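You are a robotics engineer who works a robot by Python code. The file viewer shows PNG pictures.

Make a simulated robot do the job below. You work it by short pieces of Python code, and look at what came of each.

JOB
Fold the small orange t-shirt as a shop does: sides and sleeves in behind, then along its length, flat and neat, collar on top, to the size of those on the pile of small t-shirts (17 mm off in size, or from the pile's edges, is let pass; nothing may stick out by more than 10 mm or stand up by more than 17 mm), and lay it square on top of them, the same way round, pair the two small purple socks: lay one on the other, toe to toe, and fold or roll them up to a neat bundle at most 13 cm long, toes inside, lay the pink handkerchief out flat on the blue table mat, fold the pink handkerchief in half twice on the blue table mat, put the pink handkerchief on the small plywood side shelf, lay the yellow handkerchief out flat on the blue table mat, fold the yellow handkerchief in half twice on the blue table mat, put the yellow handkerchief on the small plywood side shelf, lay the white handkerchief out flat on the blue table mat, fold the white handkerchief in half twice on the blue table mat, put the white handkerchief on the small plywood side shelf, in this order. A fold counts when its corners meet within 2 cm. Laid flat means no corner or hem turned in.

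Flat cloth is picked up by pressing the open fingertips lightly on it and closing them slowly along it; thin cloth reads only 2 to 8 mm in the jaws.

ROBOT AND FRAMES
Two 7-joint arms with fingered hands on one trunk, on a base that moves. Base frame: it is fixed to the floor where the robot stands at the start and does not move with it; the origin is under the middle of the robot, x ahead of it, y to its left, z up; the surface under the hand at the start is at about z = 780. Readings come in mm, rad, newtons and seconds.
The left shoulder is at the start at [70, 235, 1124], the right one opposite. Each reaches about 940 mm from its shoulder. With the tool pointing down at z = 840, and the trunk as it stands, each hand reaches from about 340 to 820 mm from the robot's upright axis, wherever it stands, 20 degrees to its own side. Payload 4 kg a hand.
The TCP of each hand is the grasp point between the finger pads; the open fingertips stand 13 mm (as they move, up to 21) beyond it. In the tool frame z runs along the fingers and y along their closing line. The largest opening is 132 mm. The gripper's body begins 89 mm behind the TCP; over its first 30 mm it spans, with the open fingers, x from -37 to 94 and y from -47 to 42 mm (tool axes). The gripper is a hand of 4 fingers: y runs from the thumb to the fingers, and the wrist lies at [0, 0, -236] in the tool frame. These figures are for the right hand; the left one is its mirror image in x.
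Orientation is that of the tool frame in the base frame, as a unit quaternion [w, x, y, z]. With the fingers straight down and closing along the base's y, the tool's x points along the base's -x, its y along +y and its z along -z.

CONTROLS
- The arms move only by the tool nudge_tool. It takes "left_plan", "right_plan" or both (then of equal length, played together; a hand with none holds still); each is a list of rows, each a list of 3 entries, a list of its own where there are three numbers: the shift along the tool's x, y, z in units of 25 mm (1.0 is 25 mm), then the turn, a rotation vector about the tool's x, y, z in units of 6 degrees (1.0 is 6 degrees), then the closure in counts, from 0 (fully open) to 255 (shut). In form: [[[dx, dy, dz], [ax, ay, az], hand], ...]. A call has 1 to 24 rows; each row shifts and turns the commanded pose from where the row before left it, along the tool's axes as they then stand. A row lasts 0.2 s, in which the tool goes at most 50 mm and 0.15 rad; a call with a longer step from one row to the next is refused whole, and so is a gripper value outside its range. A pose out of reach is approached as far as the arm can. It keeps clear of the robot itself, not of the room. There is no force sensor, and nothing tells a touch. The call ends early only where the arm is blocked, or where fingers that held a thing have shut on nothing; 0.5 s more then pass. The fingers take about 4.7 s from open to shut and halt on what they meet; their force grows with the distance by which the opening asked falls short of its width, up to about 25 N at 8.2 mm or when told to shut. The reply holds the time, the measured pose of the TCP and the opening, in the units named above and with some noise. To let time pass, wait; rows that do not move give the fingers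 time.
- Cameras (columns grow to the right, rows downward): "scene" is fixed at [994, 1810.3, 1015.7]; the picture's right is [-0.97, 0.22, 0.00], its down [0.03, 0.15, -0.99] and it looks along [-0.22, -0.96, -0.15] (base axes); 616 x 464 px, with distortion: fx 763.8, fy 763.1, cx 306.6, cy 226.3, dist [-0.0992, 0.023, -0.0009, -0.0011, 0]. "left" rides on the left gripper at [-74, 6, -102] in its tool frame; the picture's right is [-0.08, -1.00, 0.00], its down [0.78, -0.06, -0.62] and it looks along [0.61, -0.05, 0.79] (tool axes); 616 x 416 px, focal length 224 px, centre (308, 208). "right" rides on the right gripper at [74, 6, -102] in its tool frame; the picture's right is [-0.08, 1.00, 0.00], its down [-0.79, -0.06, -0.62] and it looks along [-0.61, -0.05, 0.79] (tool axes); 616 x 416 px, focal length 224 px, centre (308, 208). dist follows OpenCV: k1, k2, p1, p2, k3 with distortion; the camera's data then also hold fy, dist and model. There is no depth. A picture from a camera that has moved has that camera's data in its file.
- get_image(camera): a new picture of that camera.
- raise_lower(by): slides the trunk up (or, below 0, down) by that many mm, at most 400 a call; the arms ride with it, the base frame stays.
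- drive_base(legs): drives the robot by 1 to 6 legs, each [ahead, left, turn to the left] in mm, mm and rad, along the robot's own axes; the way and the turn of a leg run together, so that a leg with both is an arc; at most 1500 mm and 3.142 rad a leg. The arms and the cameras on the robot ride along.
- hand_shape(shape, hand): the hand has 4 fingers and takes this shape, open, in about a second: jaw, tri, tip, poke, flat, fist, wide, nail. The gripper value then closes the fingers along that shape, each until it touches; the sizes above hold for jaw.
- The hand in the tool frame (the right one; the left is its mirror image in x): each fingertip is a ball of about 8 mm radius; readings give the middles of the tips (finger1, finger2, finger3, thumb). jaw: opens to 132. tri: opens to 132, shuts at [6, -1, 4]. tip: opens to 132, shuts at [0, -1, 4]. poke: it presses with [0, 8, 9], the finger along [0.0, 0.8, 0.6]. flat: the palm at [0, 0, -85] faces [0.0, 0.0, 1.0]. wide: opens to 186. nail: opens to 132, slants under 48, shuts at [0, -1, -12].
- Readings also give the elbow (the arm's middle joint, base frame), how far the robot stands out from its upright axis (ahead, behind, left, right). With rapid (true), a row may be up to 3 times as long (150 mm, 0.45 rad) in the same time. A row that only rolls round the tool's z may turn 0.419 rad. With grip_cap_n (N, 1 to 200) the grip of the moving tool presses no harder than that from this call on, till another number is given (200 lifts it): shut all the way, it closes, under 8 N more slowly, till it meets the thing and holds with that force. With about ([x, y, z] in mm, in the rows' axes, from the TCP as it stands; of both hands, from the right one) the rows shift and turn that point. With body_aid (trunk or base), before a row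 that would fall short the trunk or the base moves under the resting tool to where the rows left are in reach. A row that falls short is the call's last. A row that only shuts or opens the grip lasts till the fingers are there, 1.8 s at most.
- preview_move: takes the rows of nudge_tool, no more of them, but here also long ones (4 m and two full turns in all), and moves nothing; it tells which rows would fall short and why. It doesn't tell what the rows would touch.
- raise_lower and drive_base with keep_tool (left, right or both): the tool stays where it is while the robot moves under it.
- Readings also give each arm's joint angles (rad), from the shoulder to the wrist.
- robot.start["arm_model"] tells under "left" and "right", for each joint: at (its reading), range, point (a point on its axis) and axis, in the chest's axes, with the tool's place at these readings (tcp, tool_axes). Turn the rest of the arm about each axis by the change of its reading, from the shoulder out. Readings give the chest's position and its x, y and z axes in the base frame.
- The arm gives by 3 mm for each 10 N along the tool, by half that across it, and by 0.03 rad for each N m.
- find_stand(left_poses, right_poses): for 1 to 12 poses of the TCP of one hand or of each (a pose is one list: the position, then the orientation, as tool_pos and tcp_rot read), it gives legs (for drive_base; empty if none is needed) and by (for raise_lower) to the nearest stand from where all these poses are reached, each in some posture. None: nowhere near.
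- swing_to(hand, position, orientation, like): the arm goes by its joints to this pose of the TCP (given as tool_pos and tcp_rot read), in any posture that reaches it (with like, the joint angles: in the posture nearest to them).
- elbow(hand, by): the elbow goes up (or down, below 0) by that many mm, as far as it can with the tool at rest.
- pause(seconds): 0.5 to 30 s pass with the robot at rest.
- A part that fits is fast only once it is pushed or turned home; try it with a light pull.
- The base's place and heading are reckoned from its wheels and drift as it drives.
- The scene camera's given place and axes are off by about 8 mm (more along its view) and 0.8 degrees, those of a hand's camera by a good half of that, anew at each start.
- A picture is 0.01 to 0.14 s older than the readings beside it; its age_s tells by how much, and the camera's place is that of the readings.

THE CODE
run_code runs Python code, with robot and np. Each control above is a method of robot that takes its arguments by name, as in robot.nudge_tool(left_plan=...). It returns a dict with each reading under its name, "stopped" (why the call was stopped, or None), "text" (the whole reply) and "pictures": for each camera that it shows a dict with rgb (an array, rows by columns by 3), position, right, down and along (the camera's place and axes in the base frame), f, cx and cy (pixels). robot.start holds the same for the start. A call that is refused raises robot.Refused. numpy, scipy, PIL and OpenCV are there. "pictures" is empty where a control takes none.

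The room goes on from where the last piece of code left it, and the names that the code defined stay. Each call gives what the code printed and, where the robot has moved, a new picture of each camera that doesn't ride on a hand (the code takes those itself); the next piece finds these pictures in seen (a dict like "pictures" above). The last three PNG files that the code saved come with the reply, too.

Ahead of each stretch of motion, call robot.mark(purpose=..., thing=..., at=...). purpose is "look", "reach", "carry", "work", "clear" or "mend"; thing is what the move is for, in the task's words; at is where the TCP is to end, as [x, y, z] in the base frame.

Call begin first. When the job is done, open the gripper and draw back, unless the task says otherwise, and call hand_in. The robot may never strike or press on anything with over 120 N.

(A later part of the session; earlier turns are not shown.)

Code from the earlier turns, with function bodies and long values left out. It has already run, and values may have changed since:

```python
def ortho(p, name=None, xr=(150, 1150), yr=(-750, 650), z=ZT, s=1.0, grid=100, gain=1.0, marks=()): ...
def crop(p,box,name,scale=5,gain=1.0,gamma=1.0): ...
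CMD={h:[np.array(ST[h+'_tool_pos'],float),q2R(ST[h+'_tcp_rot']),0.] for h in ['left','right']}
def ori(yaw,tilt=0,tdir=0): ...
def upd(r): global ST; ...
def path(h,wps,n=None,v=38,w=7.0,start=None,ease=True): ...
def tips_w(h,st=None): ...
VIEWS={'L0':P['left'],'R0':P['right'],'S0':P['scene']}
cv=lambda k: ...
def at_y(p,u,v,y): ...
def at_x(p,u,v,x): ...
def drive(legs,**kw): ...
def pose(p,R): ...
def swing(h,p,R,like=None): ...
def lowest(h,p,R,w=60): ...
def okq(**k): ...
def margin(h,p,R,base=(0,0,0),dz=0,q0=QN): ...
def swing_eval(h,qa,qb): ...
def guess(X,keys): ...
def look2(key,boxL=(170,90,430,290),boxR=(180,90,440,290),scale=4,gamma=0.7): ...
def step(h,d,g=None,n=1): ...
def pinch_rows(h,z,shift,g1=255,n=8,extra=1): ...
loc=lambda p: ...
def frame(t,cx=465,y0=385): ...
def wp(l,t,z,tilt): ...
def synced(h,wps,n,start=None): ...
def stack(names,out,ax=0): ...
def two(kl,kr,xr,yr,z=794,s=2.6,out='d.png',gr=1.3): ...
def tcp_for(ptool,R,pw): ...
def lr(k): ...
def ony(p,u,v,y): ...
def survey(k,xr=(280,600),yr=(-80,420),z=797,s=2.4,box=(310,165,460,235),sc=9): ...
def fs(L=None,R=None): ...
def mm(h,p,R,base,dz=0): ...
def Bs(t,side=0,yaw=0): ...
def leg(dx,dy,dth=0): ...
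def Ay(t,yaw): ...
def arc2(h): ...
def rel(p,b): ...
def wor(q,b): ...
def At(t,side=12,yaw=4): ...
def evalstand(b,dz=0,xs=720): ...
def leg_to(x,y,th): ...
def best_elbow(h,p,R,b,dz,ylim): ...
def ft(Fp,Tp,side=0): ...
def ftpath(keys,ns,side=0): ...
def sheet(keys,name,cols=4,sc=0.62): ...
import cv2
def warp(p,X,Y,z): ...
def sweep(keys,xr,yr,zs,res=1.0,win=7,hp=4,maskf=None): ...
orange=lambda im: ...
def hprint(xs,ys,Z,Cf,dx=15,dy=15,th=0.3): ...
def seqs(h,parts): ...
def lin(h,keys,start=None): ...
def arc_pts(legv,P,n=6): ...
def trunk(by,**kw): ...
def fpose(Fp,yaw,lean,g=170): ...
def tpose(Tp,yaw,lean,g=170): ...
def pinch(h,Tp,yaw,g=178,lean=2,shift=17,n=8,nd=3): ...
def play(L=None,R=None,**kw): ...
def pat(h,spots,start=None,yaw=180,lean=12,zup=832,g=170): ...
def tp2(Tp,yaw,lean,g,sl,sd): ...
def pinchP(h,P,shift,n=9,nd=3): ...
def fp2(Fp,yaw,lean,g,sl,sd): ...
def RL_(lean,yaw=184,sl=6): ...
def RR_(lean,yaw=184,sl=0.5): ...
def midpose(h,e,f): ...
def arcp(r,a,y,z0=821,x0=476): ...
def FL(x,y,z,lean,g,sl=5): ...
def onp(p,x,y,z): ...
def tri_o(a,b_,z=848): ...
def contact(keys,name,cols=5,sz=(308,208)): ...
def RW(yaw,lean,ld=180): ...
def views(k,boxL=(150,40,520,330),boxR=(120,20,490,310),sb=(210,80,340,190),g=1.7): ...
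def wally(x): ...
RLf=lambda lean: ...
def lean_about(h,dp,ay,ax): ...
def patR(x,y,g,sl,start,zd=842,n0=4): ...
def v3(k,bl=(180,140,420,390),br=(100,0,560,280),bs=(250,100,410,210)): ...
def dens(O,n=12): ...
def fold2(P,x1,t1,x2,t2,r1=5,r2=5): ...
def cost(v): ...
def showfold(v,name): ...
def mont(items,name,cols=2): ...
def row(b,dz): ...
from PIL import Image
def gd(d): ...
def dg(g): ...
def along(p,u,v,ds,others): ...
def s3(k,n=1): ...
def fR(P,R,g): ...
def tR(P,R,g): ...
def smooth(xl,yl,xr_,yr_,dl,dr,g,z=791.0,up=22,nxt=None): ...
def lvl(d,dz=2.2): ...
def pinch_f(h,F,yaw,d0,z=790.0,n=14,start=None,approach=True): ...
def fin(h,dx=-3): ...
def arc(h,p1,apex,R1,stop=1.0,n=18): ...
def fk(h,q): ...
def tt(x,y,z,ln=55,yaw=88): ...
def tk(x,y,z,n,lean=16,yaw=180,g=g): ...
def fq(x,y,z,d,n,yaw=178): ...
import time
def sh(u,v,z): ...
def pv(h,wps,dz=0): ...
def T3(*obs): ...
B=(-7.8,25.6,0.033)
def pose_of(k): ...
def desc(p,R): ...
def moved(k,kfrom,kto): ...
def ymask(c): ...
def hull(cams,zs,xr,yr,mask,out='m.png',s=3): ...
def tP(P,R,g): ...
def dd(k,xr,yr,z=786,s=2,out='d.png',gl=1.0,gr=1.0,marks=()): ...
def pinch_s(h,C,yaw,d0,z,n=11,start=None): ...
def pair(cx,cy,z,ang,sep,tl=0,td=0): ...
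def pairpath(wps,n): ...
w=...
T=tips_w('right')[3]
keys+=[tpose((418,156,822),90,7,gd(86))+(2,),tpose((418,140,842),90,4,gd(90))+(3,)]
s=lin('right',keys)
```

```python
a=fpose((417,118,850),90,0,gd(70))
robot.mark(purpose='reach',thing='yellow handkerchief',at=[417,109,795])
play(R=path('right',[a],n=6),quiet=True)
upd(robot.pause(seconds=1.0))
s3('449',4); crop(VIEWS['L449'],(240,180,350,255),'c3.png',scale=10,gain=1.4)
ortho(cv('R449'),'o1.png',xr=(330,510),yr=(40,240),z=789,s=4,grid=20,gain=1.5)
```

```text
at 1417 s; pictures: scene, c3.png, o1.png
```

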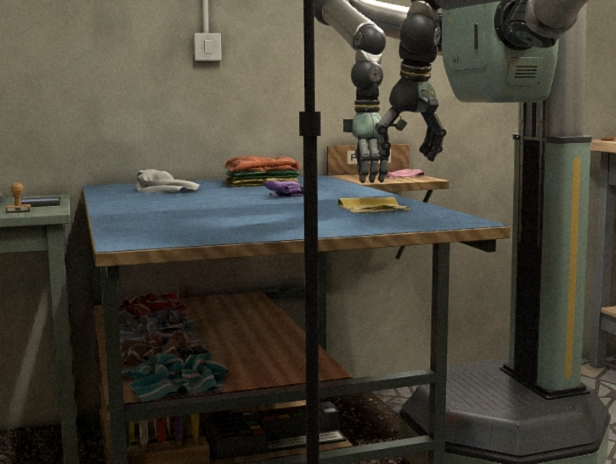

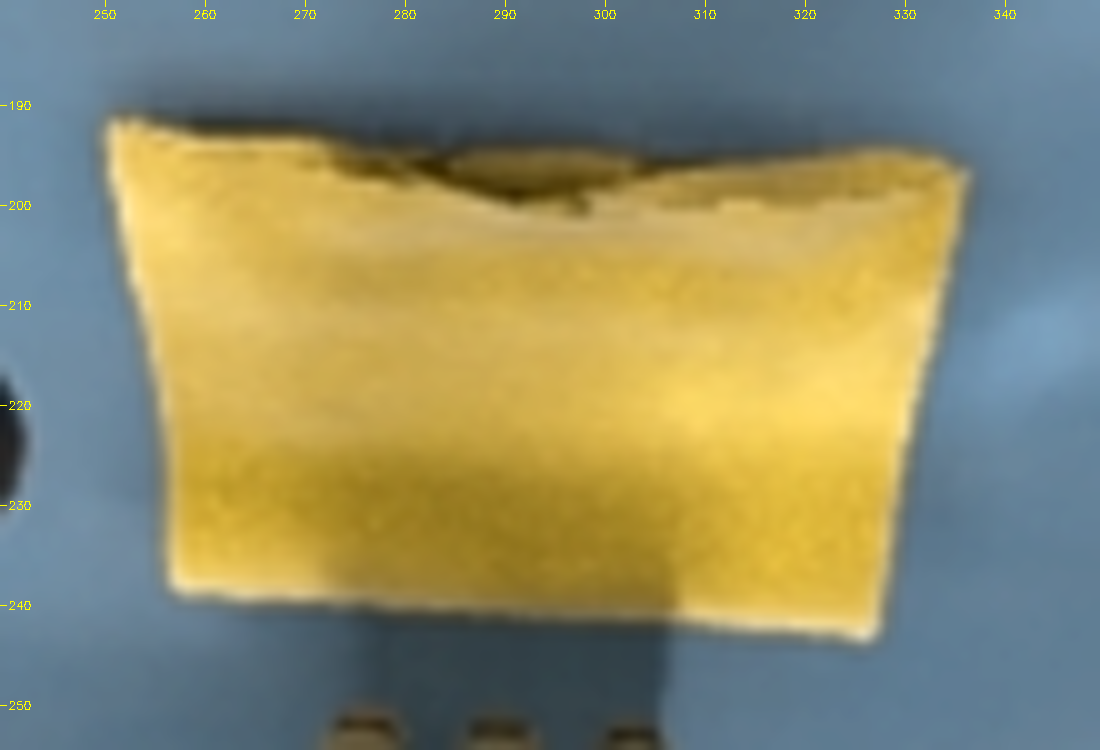

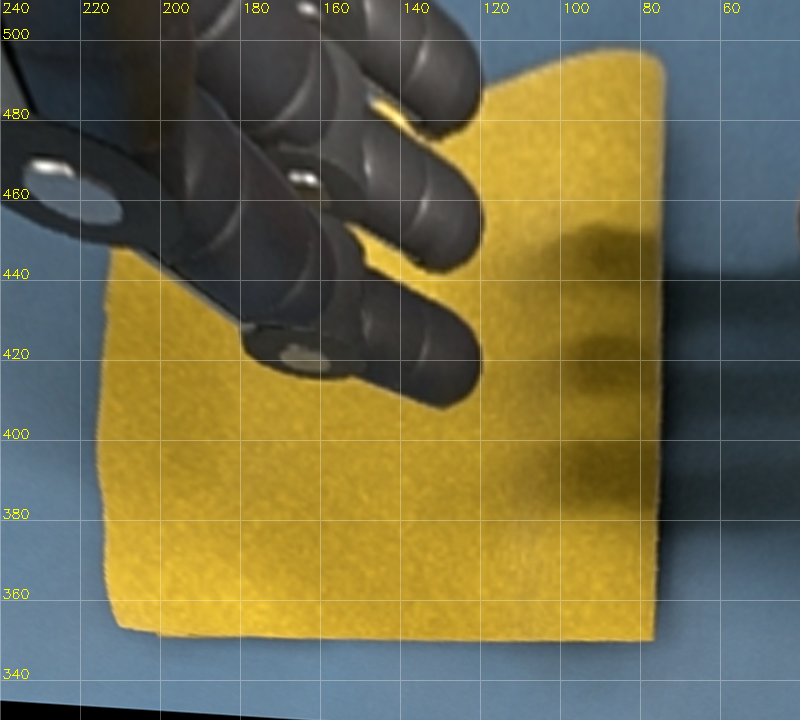

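```python
d0=66
a=fpose((418,119,818),90,lvl(d0),gd(d0))
s=lin('right',[a+(3,)])+pinch_f('right',(418,119),90,d0,z=790.6,n=12,start=a)
play(R=s,grip_cap_n=11)
s3('450',2); lr('450')
t=15
def shelf_way(u,v):
    return [((417,96,830),ori(90),255),((415,40,900),ori(84,t/2,84),255),((412,-90,940),ori(64,t,64),255),((385,-300,940),ori(36,t,36),255),(sh(-55,v-55,935),ori(12,t,12),255),(sh(-40,v-8,925),ori(4.5,20,4.5),255)]
def shelf_lay(u,v):
    return [(sh(u-125,v-2,890),ori(4.5,28,4.5),255),(sh(u-85,v,858),ori(4.5,32,4.5),255),(sh(u-40,v,825),ori(4.5,25,4.5),255),(sh(u,v,805),ori(4.5,14,4.5),255)]
print(pv('right',shelf_way(110,220)+shelf_lay(110,220)))
```

```text
right pos [417.3 109.2 796.4] err [-0.7 -1.1  1.5] rot err deg [-0.  -0.2  0.3] w 10.5 g 255.0 
   q [1.679, 0.023, -2.009, 1.77, -1.042, -0.009, 1.758] elbow [418.0, -173.1, 1235.0] 
   tips [[23.3, 7.5, 3.3], [0.1, 11.3, 4.6], [-23.3, 9.5, 3.3], [0.1, -8.8, 1.2]]
t 1422.1 base [-7.8, 25.6, 0.033] chest [8.7, 29.2, 1211.4] stopped None
every row is in reach
at 1422 s; pictures: scene, lr.png
```

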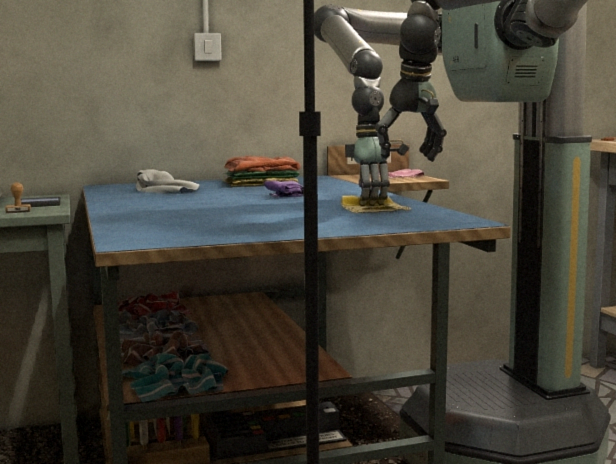

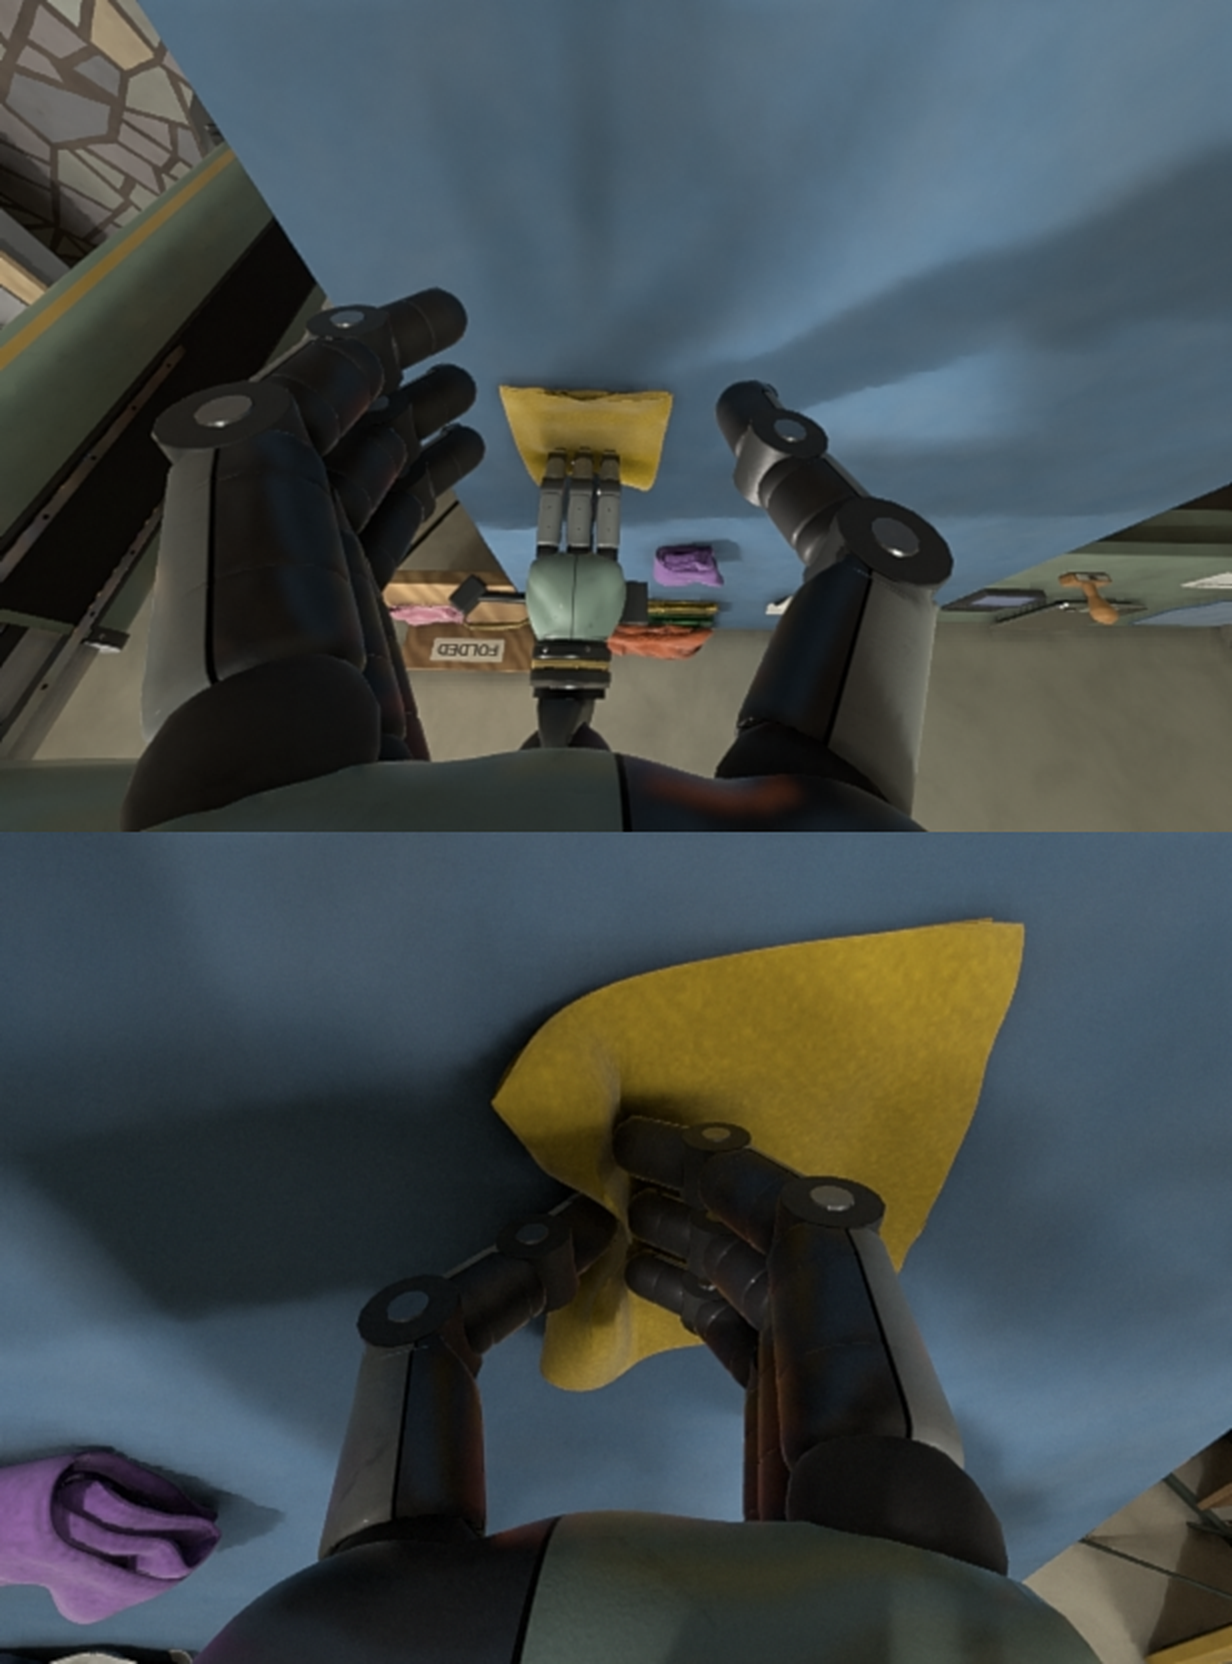

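```python
s=path('right',shelf_way(110,220),n=23)
robot.mark(purpose='carry',thing='yellow handkerchief',at=[float(v) for v in sh(110,220,805)])
play(R=s)
s3('451',2); lr('451')
ortho(cv('R451'),'o1.png',xr=(-20,440),yr=(-740,-400),z=783,s=2,grid=50,gain=1.3,marks=[sh(0,300,0),sh(300,300,0),sh(0,150,0),sh(150,300,0)])
```

```text
right pos [ 343.6 -580.1  924.7] err [ 0.1 -2.4 -0.3] rot err deg [-0.2 -0.1  0.1] w 2.8 g 255 
   q [1.335, 2.08, -1.426, 1.976, -1.108, 0.12, 1.468] elbow [-55.2, -528.9, 1247.0] 
   tips [[22.7, 4.8, 2.8], [-0.6, 11.0, 4.7], [-23.0, 4.1, 3.3], [0.3, -6.0, 0.7]]
t 1427.4 base [-7.7, 25.6, 0.033] chest [7.8, 26.9, 1210.9] stopped None
at 1428 s; pictures: scene, lr.png, o1.png
```

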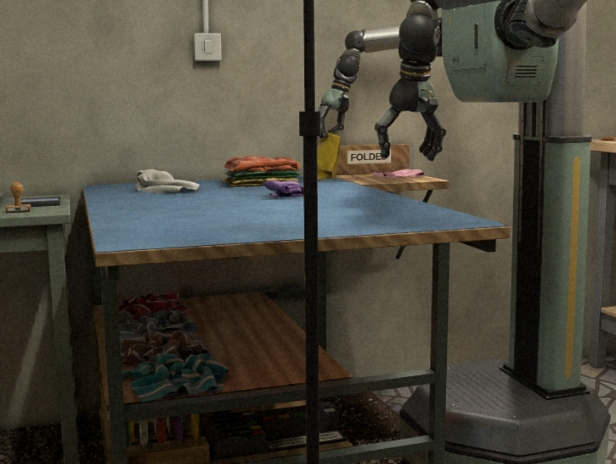

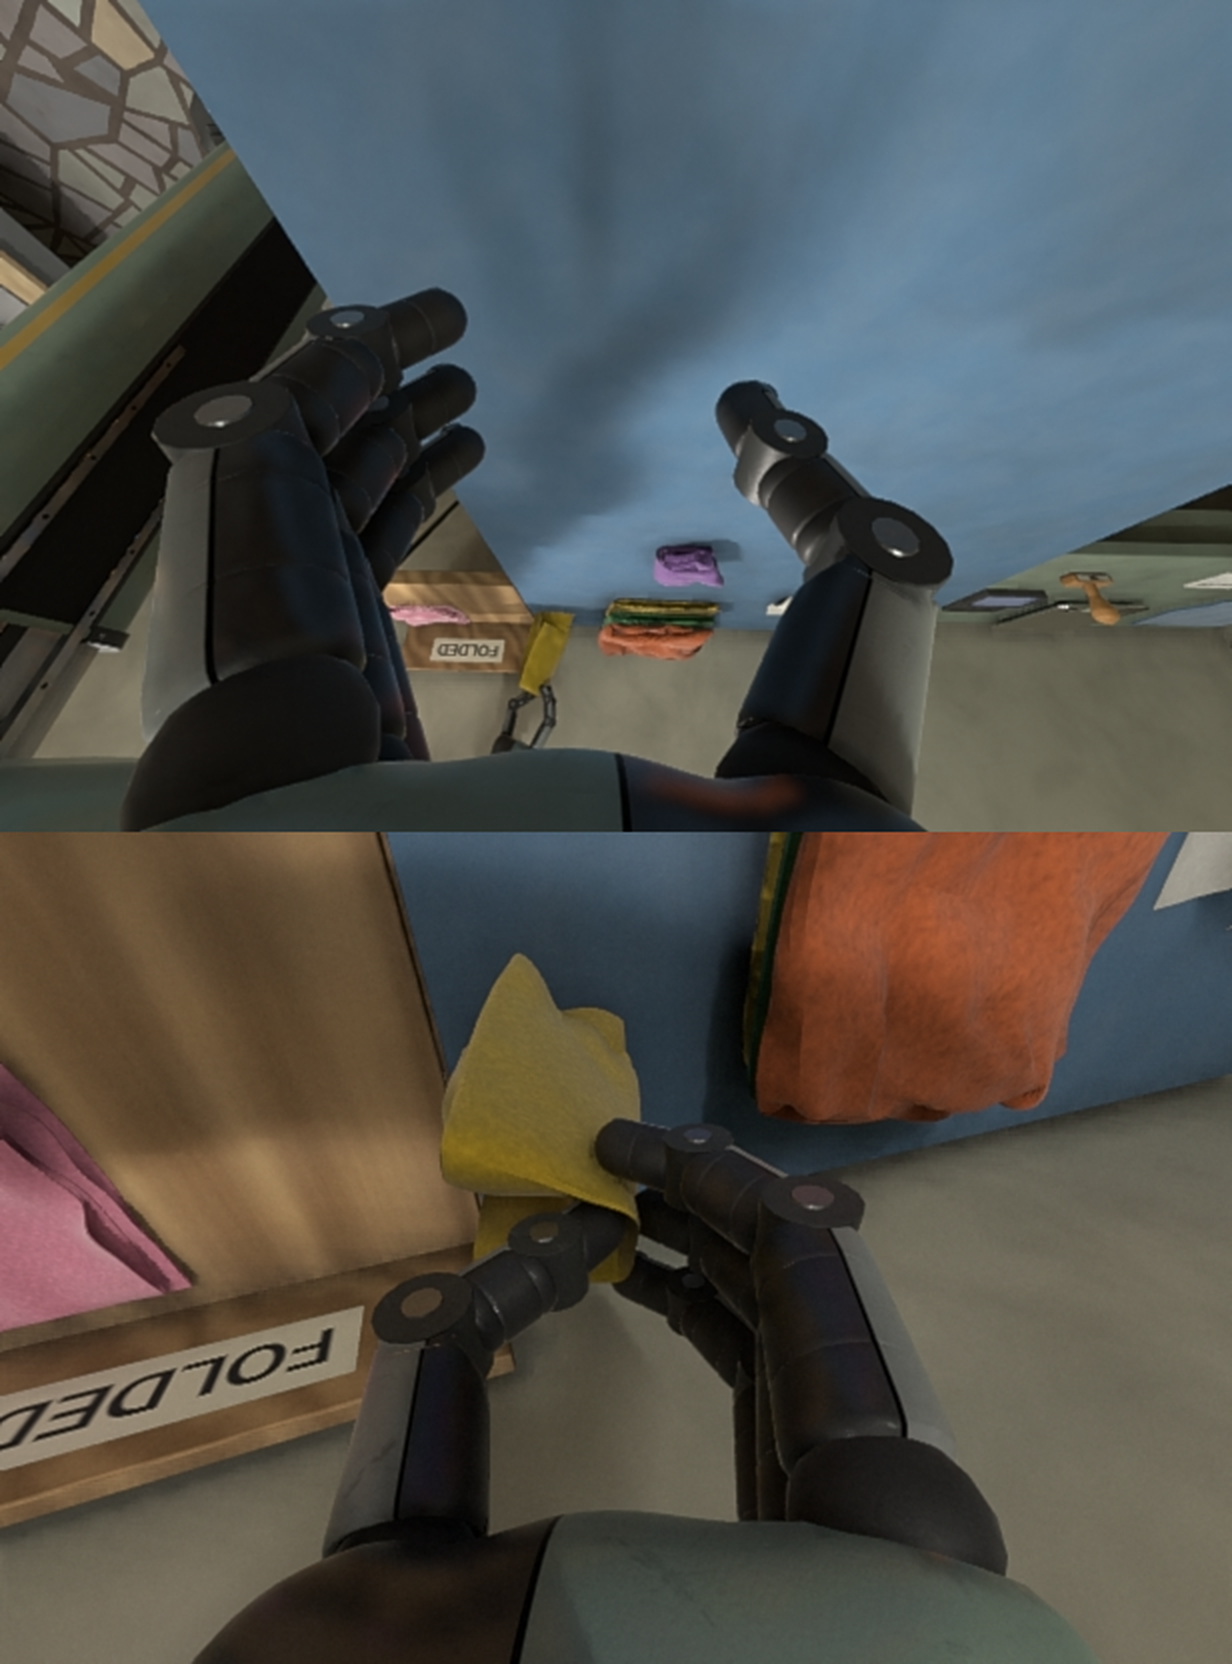

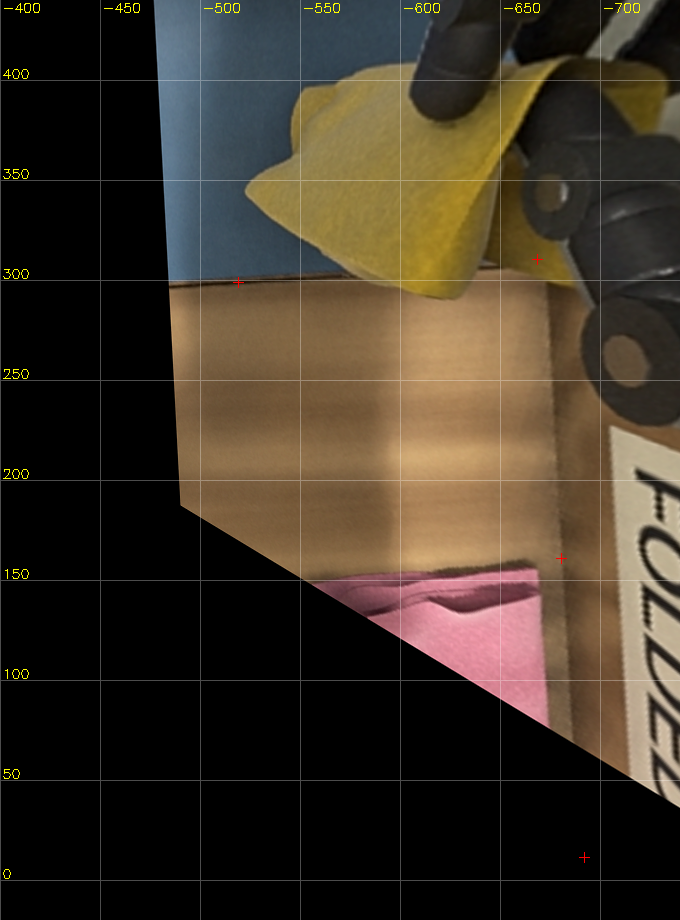

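```python
s=path('right',shelf_lay(112,220),n=13)
play(R=s)
s3('452',2); lr('452')
ortho(cv('R452'),'o1.png',xr=(100,360),yr=(-710,-490),z=785,s=4,grid=20,gain=1.3,marks=[sh(0,300,0),sh(150,300,0),sh(150,150,0),sh(0,150,0)])
```

```text
right pos [ 193.3 -598.   804. ] err [ 0.7 -0.4 -1. ] rot err deg [ 0.1 -0.3  0.2] w 2.8 g 255 
   q [1.279, 2.269, -1.866, 1.96, -0.778, 0.084, 1.19] elbow [-113.0, -498.2, 1257.0] 
   tips [[22.7, 4.8, 2.8], [-0.6, 11.0, 4.7], [-23.0, 4.1, 3.3], [0.3, -6.0, 0.7]]
t 1431.2 base [-7.8, 25.6, 0.033] chest [7.2, 26.9, 1208.7] stopped None
at 1431 s; pictures: scene, lr.png, o1.png
```

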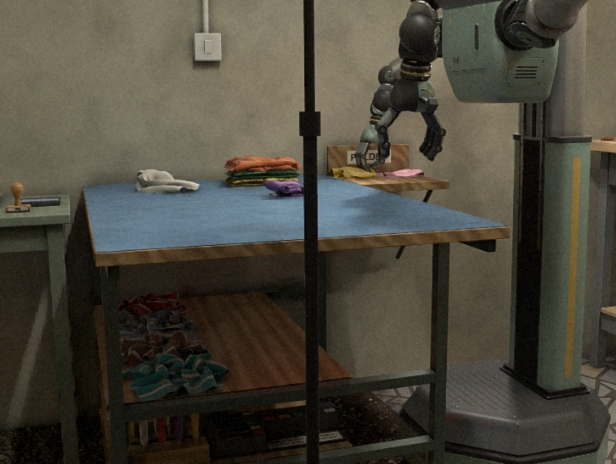

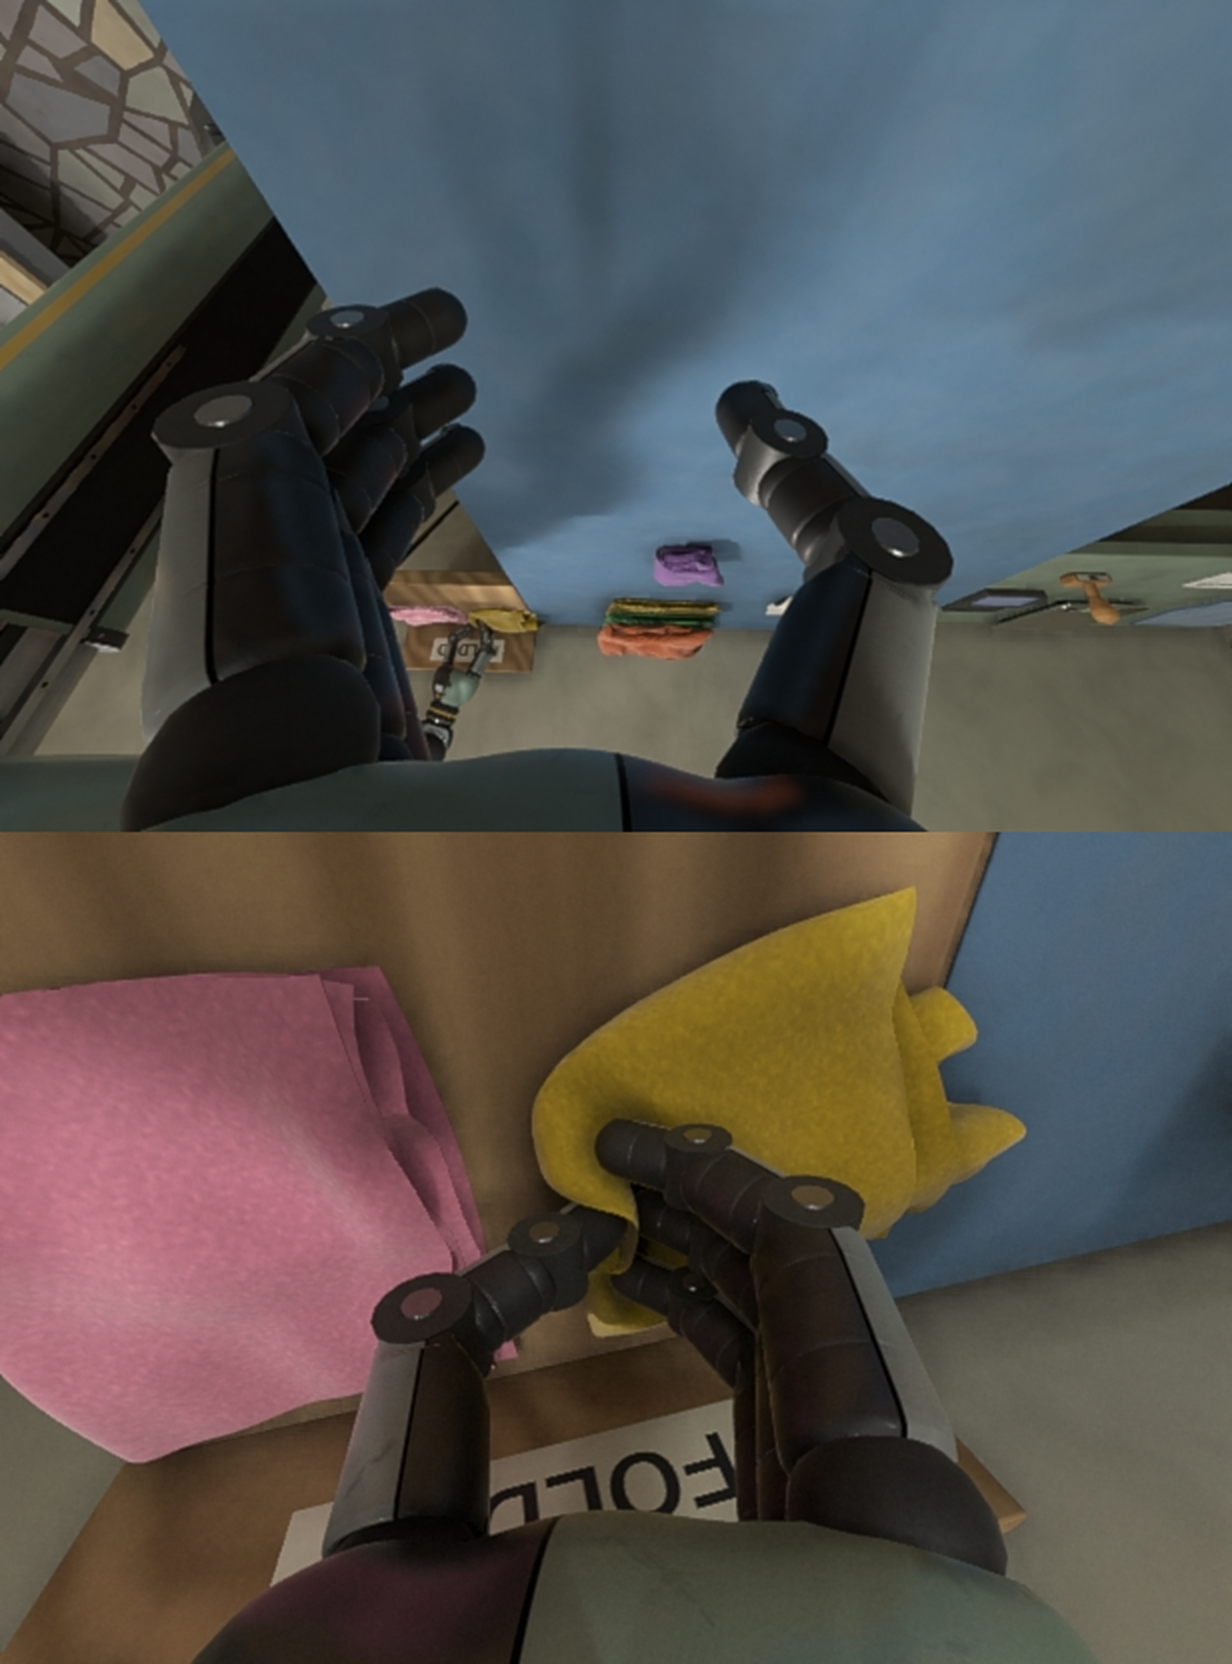

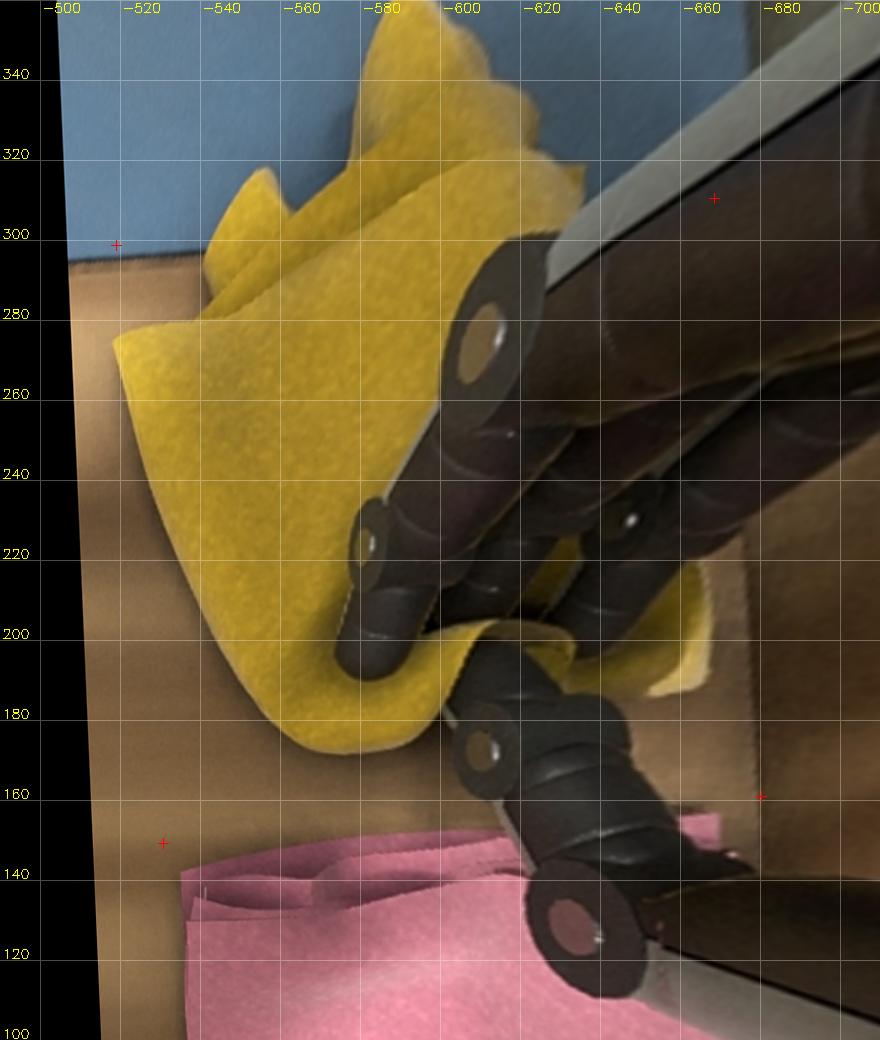

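```python
def up_lay(u,v,yaw=94.5):
    td=yaw+180
    return [(sh(u,v+175,905),ori(yaw,24,td),255),(sh(u,v+120,865),ori(yaw,28,td),255),(sh(u,v+55,825),ori(yaw,22,td),255),(sh(u,v,805),ori(yaw,13,td),255)]
for dz in (90,130,170):
    p,R,_=CMD['right']
    w=[(p+[0,0,dz],R,255),(sh(85,225,935),ori(50,10,300),255),(sh(78,235,930),ori(94.5,20,274.5),255)]+up_lay(78,48)
    print(dz,pv('right',w,dz))
    print('   ',[mm('right',x[0],x[1],B,dz) for x in w])
```

```text
90 every row is in reach
    [0.31, 0.35, 0.35, 0.32, 0.23, 0.21, 0.19]
130 every row is in reach
    [0.31, 0.35, 0.35, 0.35, 0.32, 0.31, 0.29]
170 every row is in reach
    [0.31, 0.42, 0.35, 0.35, 0.35, 0.35, 0.35]
at 1431 s; pictures: scene
```

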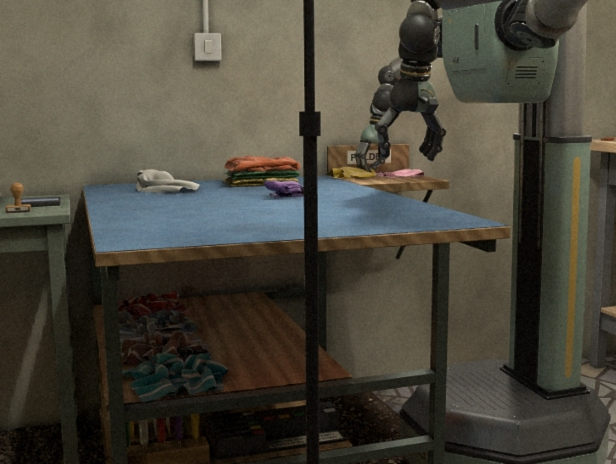

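```python
robot.mark(purpose='mend',thing='yellow handkerchief',at=[float(v) for v in sh(78,48,805)])
trunk(140)
s=path('right',[(sh(92,205,942),ori(50,10,320),255),(sh(78,200,935),ori(94.5,18,274.5),255)],n=14)
play(R=s)
time.sleep(1)
s3('453',2); lr('453'); crop(VIEWS['S453'],(320,105,420,190),'c2.png',scale=10,gain=1.4)
```

```text
None [9.0, 26.9, 1351.0] [-829.0, 111.0]
right pos [ 224.9 -574.5  934.9] err [-0.   0.5 -0.1] rot err deg [ 0.1  0.3 -0. ] w 2.8 g 255 
   q [0.983, 1.99, -1.646, 2.169, -0.948, -0.447, 0.089] elbow [-11.8, -538.8, 1410.2] 
   tips [[22.7, 4.8, 2.8], [-0.6, 11.0, 4.7], [-23.0, 4.1, 3.3], [0.3, -6.0, 0.7]]
t 1437.6 base [-7.8, 25.6, 0.033] chest [9.4, 27.0, 1350.7] stopped None
at 1439 s; pictures: scene, lr.png, c2.png
```

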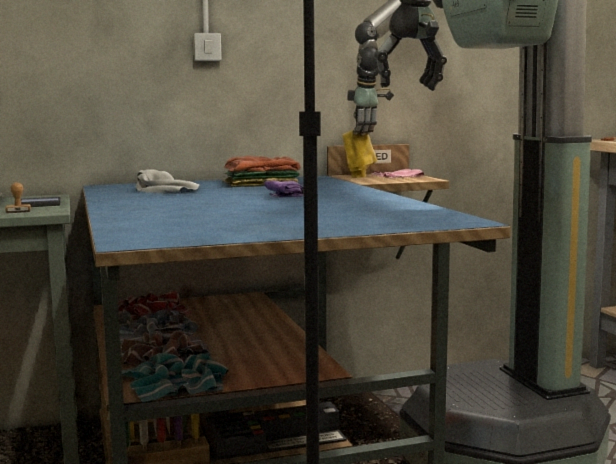

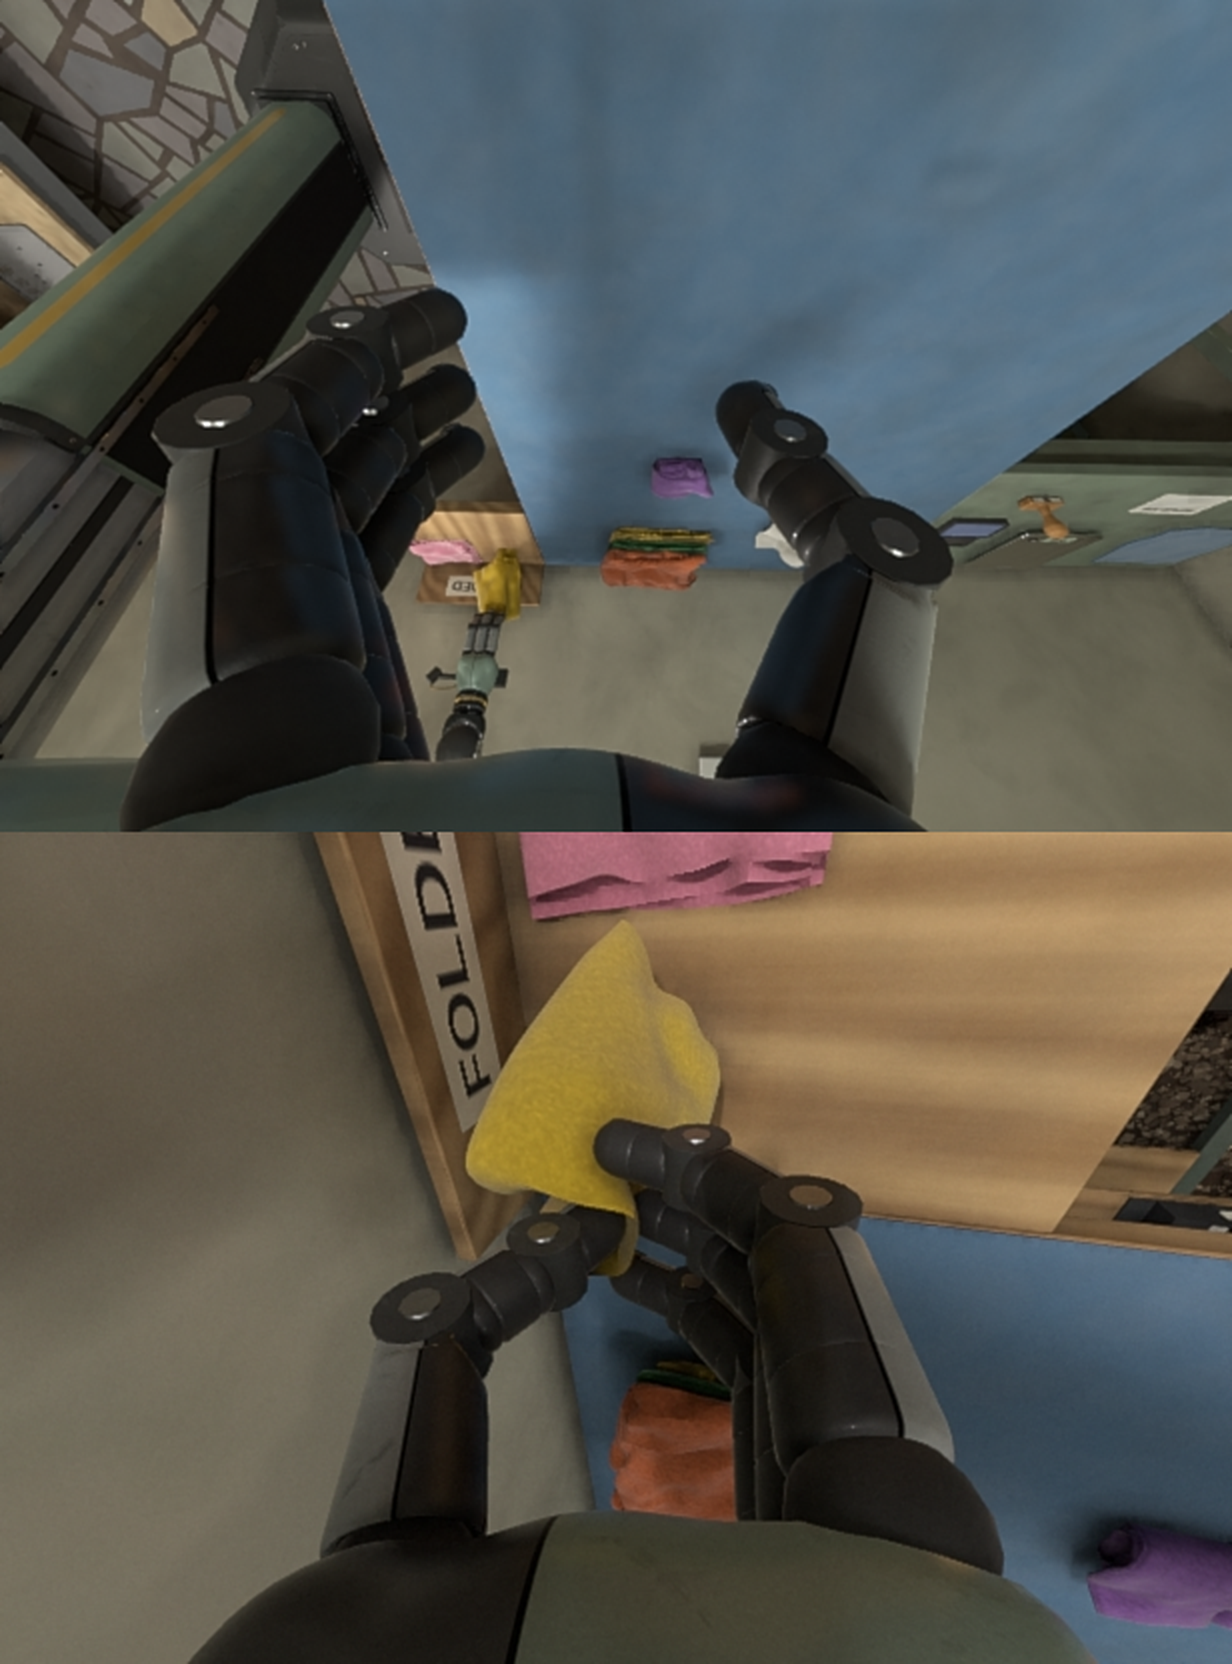

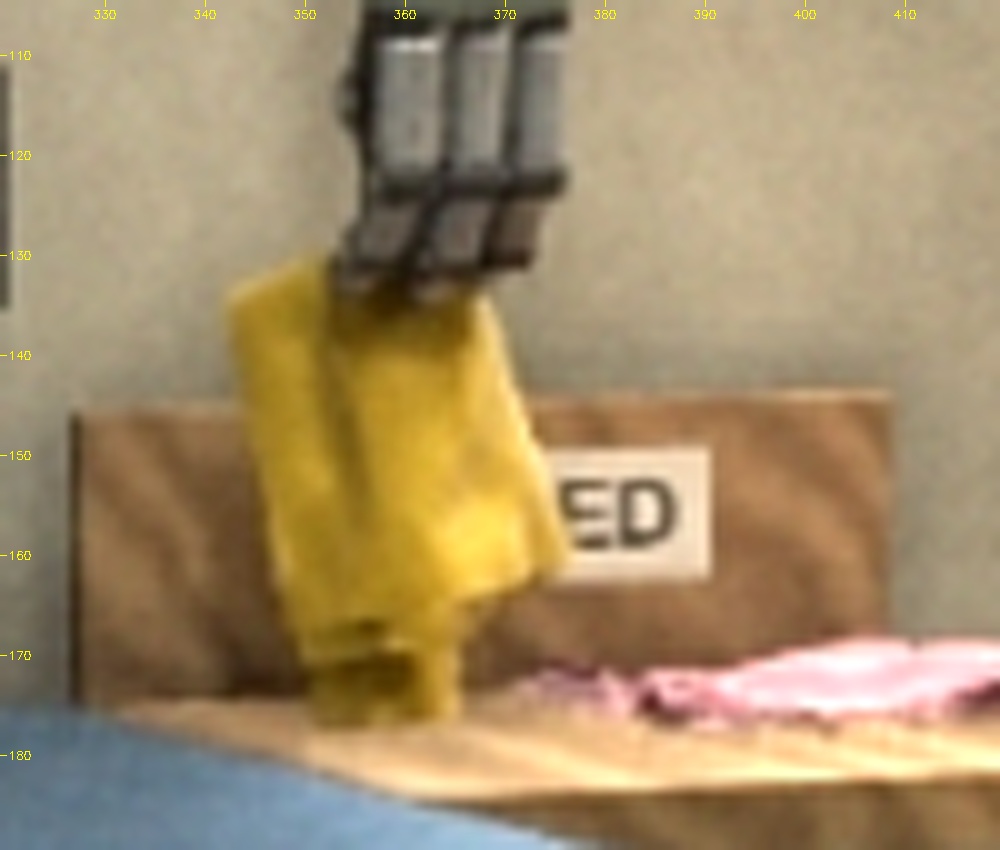

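```python
s3('453b',6)
def cr(k,box,sc,gain=1.4):
    u0,v0,u1,v1=box; a=np.clip(VIEWS[k]['rgb'][v0:v1,u0:u1].astype(np.float32)*gain,0,255).astype(np.uint8); return cv2.resize(a,None,fx=sc,fy=sc,interpolation=cv2.INTER_CUBIC)
Image.fromarray(np.hstack([cr('L451',(245,295,305,360),10)[::-1,::-1],cr('L453b',(220,255,280,320),10)[::-1,::-1]])).save('m.png')
Image.fromarray(np.hstack([cr('R450',(230,90,360,290),4,1.8),cr('R451',(210,50,340,250),4,1.8),cr('R453b',(225,40,365,240),4,1.6)])).save('m2.png')
crop(VIEWS['S453b'],(330,120,390,185),'c2.png',scale=14,gain=1.4)
```

```text
at 1439 s; pictures: m.png, m2.png, c2.png
```

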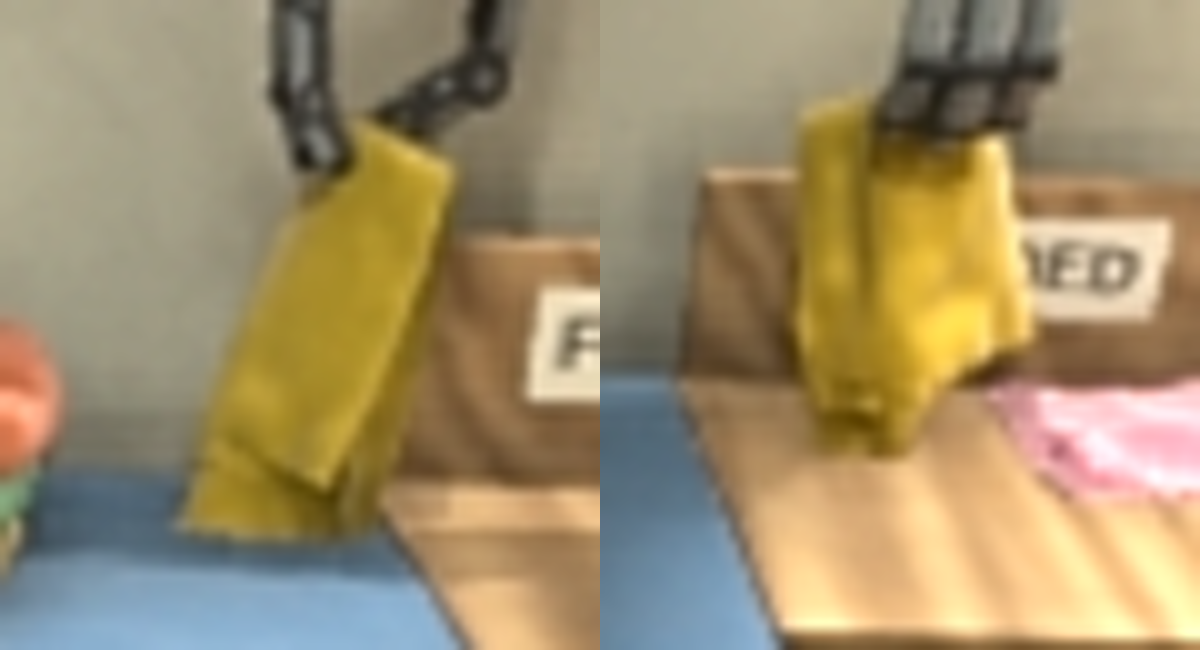

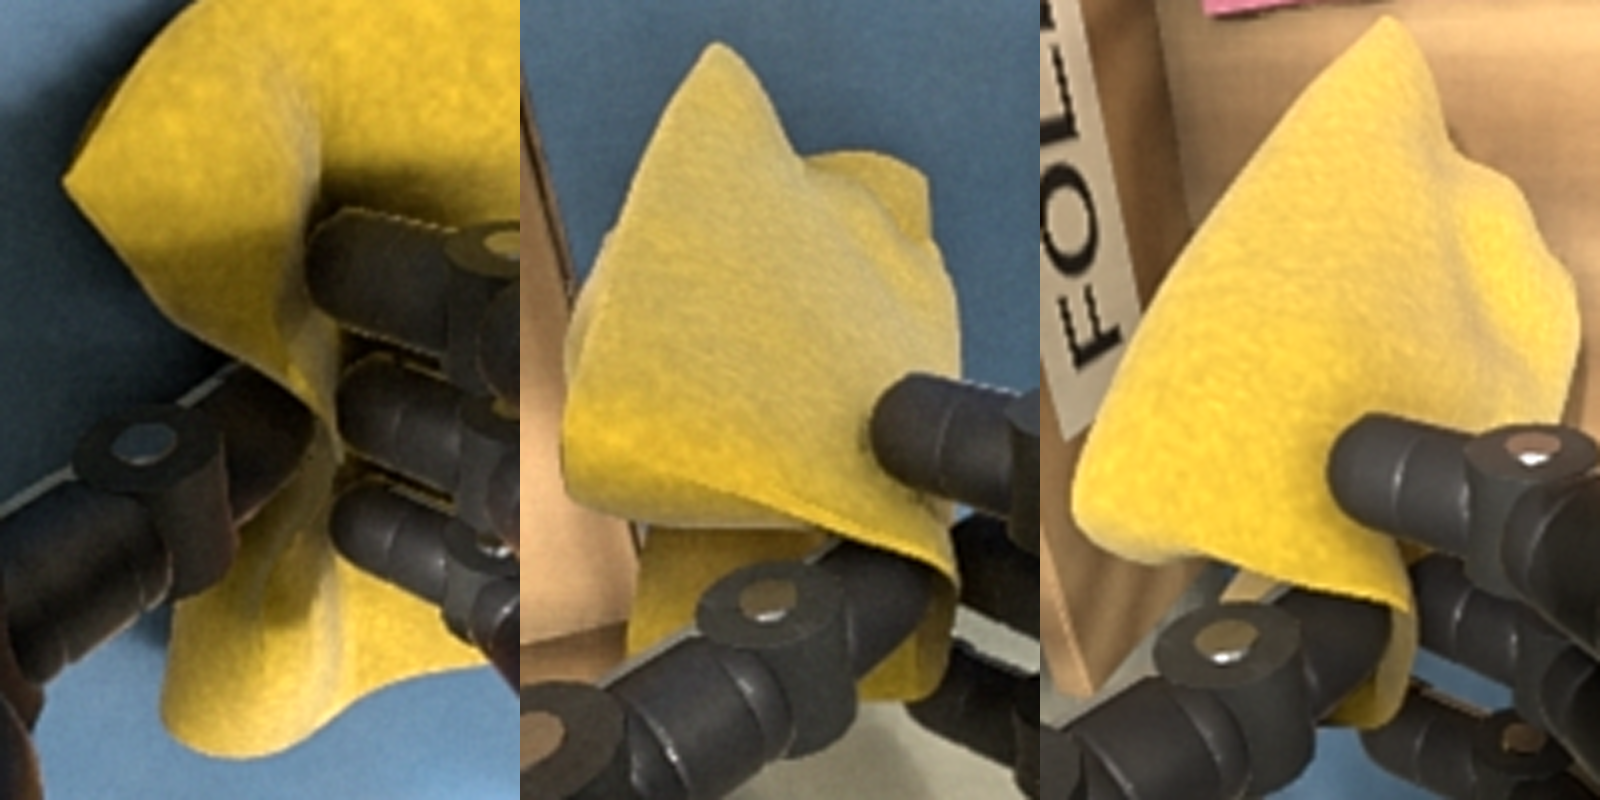

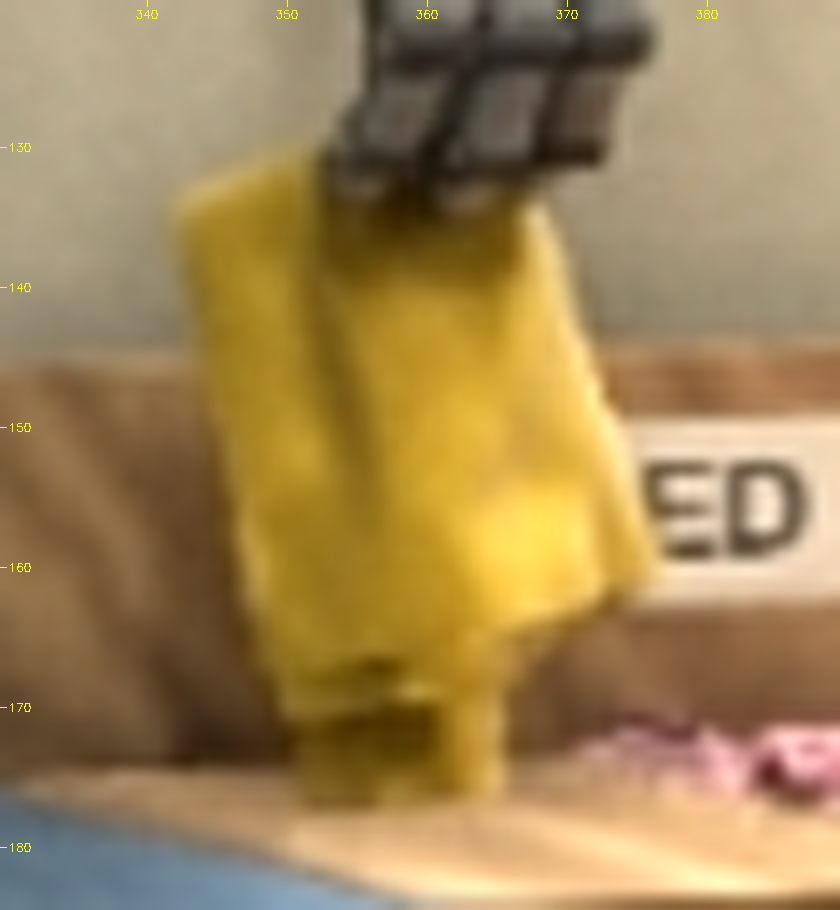

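```python
yw=94.5; td=274.5
w=[(sh(78,165,900),ori(yw,26,td),255),(sh(78,125,862),ori(yw,28,td),255),(sh(78,85,826),ori(yw,22,td),255),(sh(78,52,805),ori(yw,13,td),255)]
play(R=path('right',w,n=14))
s3('454',2); lr('454'); crop(VIEWS['S454'],(335,135,430,195),'c2.png',scale=10,gain=1.4)
ortho(cv('R454'),'o1.png',xr=(110,330),yr=(-620,-360),z=787,s=4,grid=20,gain=1.3,marks=[sh(0,0,0),sh(150,0,0),sh(150,150,0),sh(0,150,0)])
```

```text
right pos [ 212.1 -427.5  805.9] err [-1.2 -0.   0.9] rot err deg [-0.1  0.3 -0.1] w 2.8 g 255 
   q [0.752, 1.555, -1.81, 2.183, -0.693, -0.754, 0.354] elbow [102.1, -552.0, 1317.9] 
   tips [[22.7, 4.8, 2.8], [-0.6, 11.0, 4.7], [-23.0, 4.1, 3.3], [0.3, -6.0, 0.7]]
t 1442.3 base [-7.7, 25.6, 0.033] chest [9.9, 27.3, 1350.8] stopped None
at 1442 s; pictures: scene, lr.png, c2.png, o1.png
```

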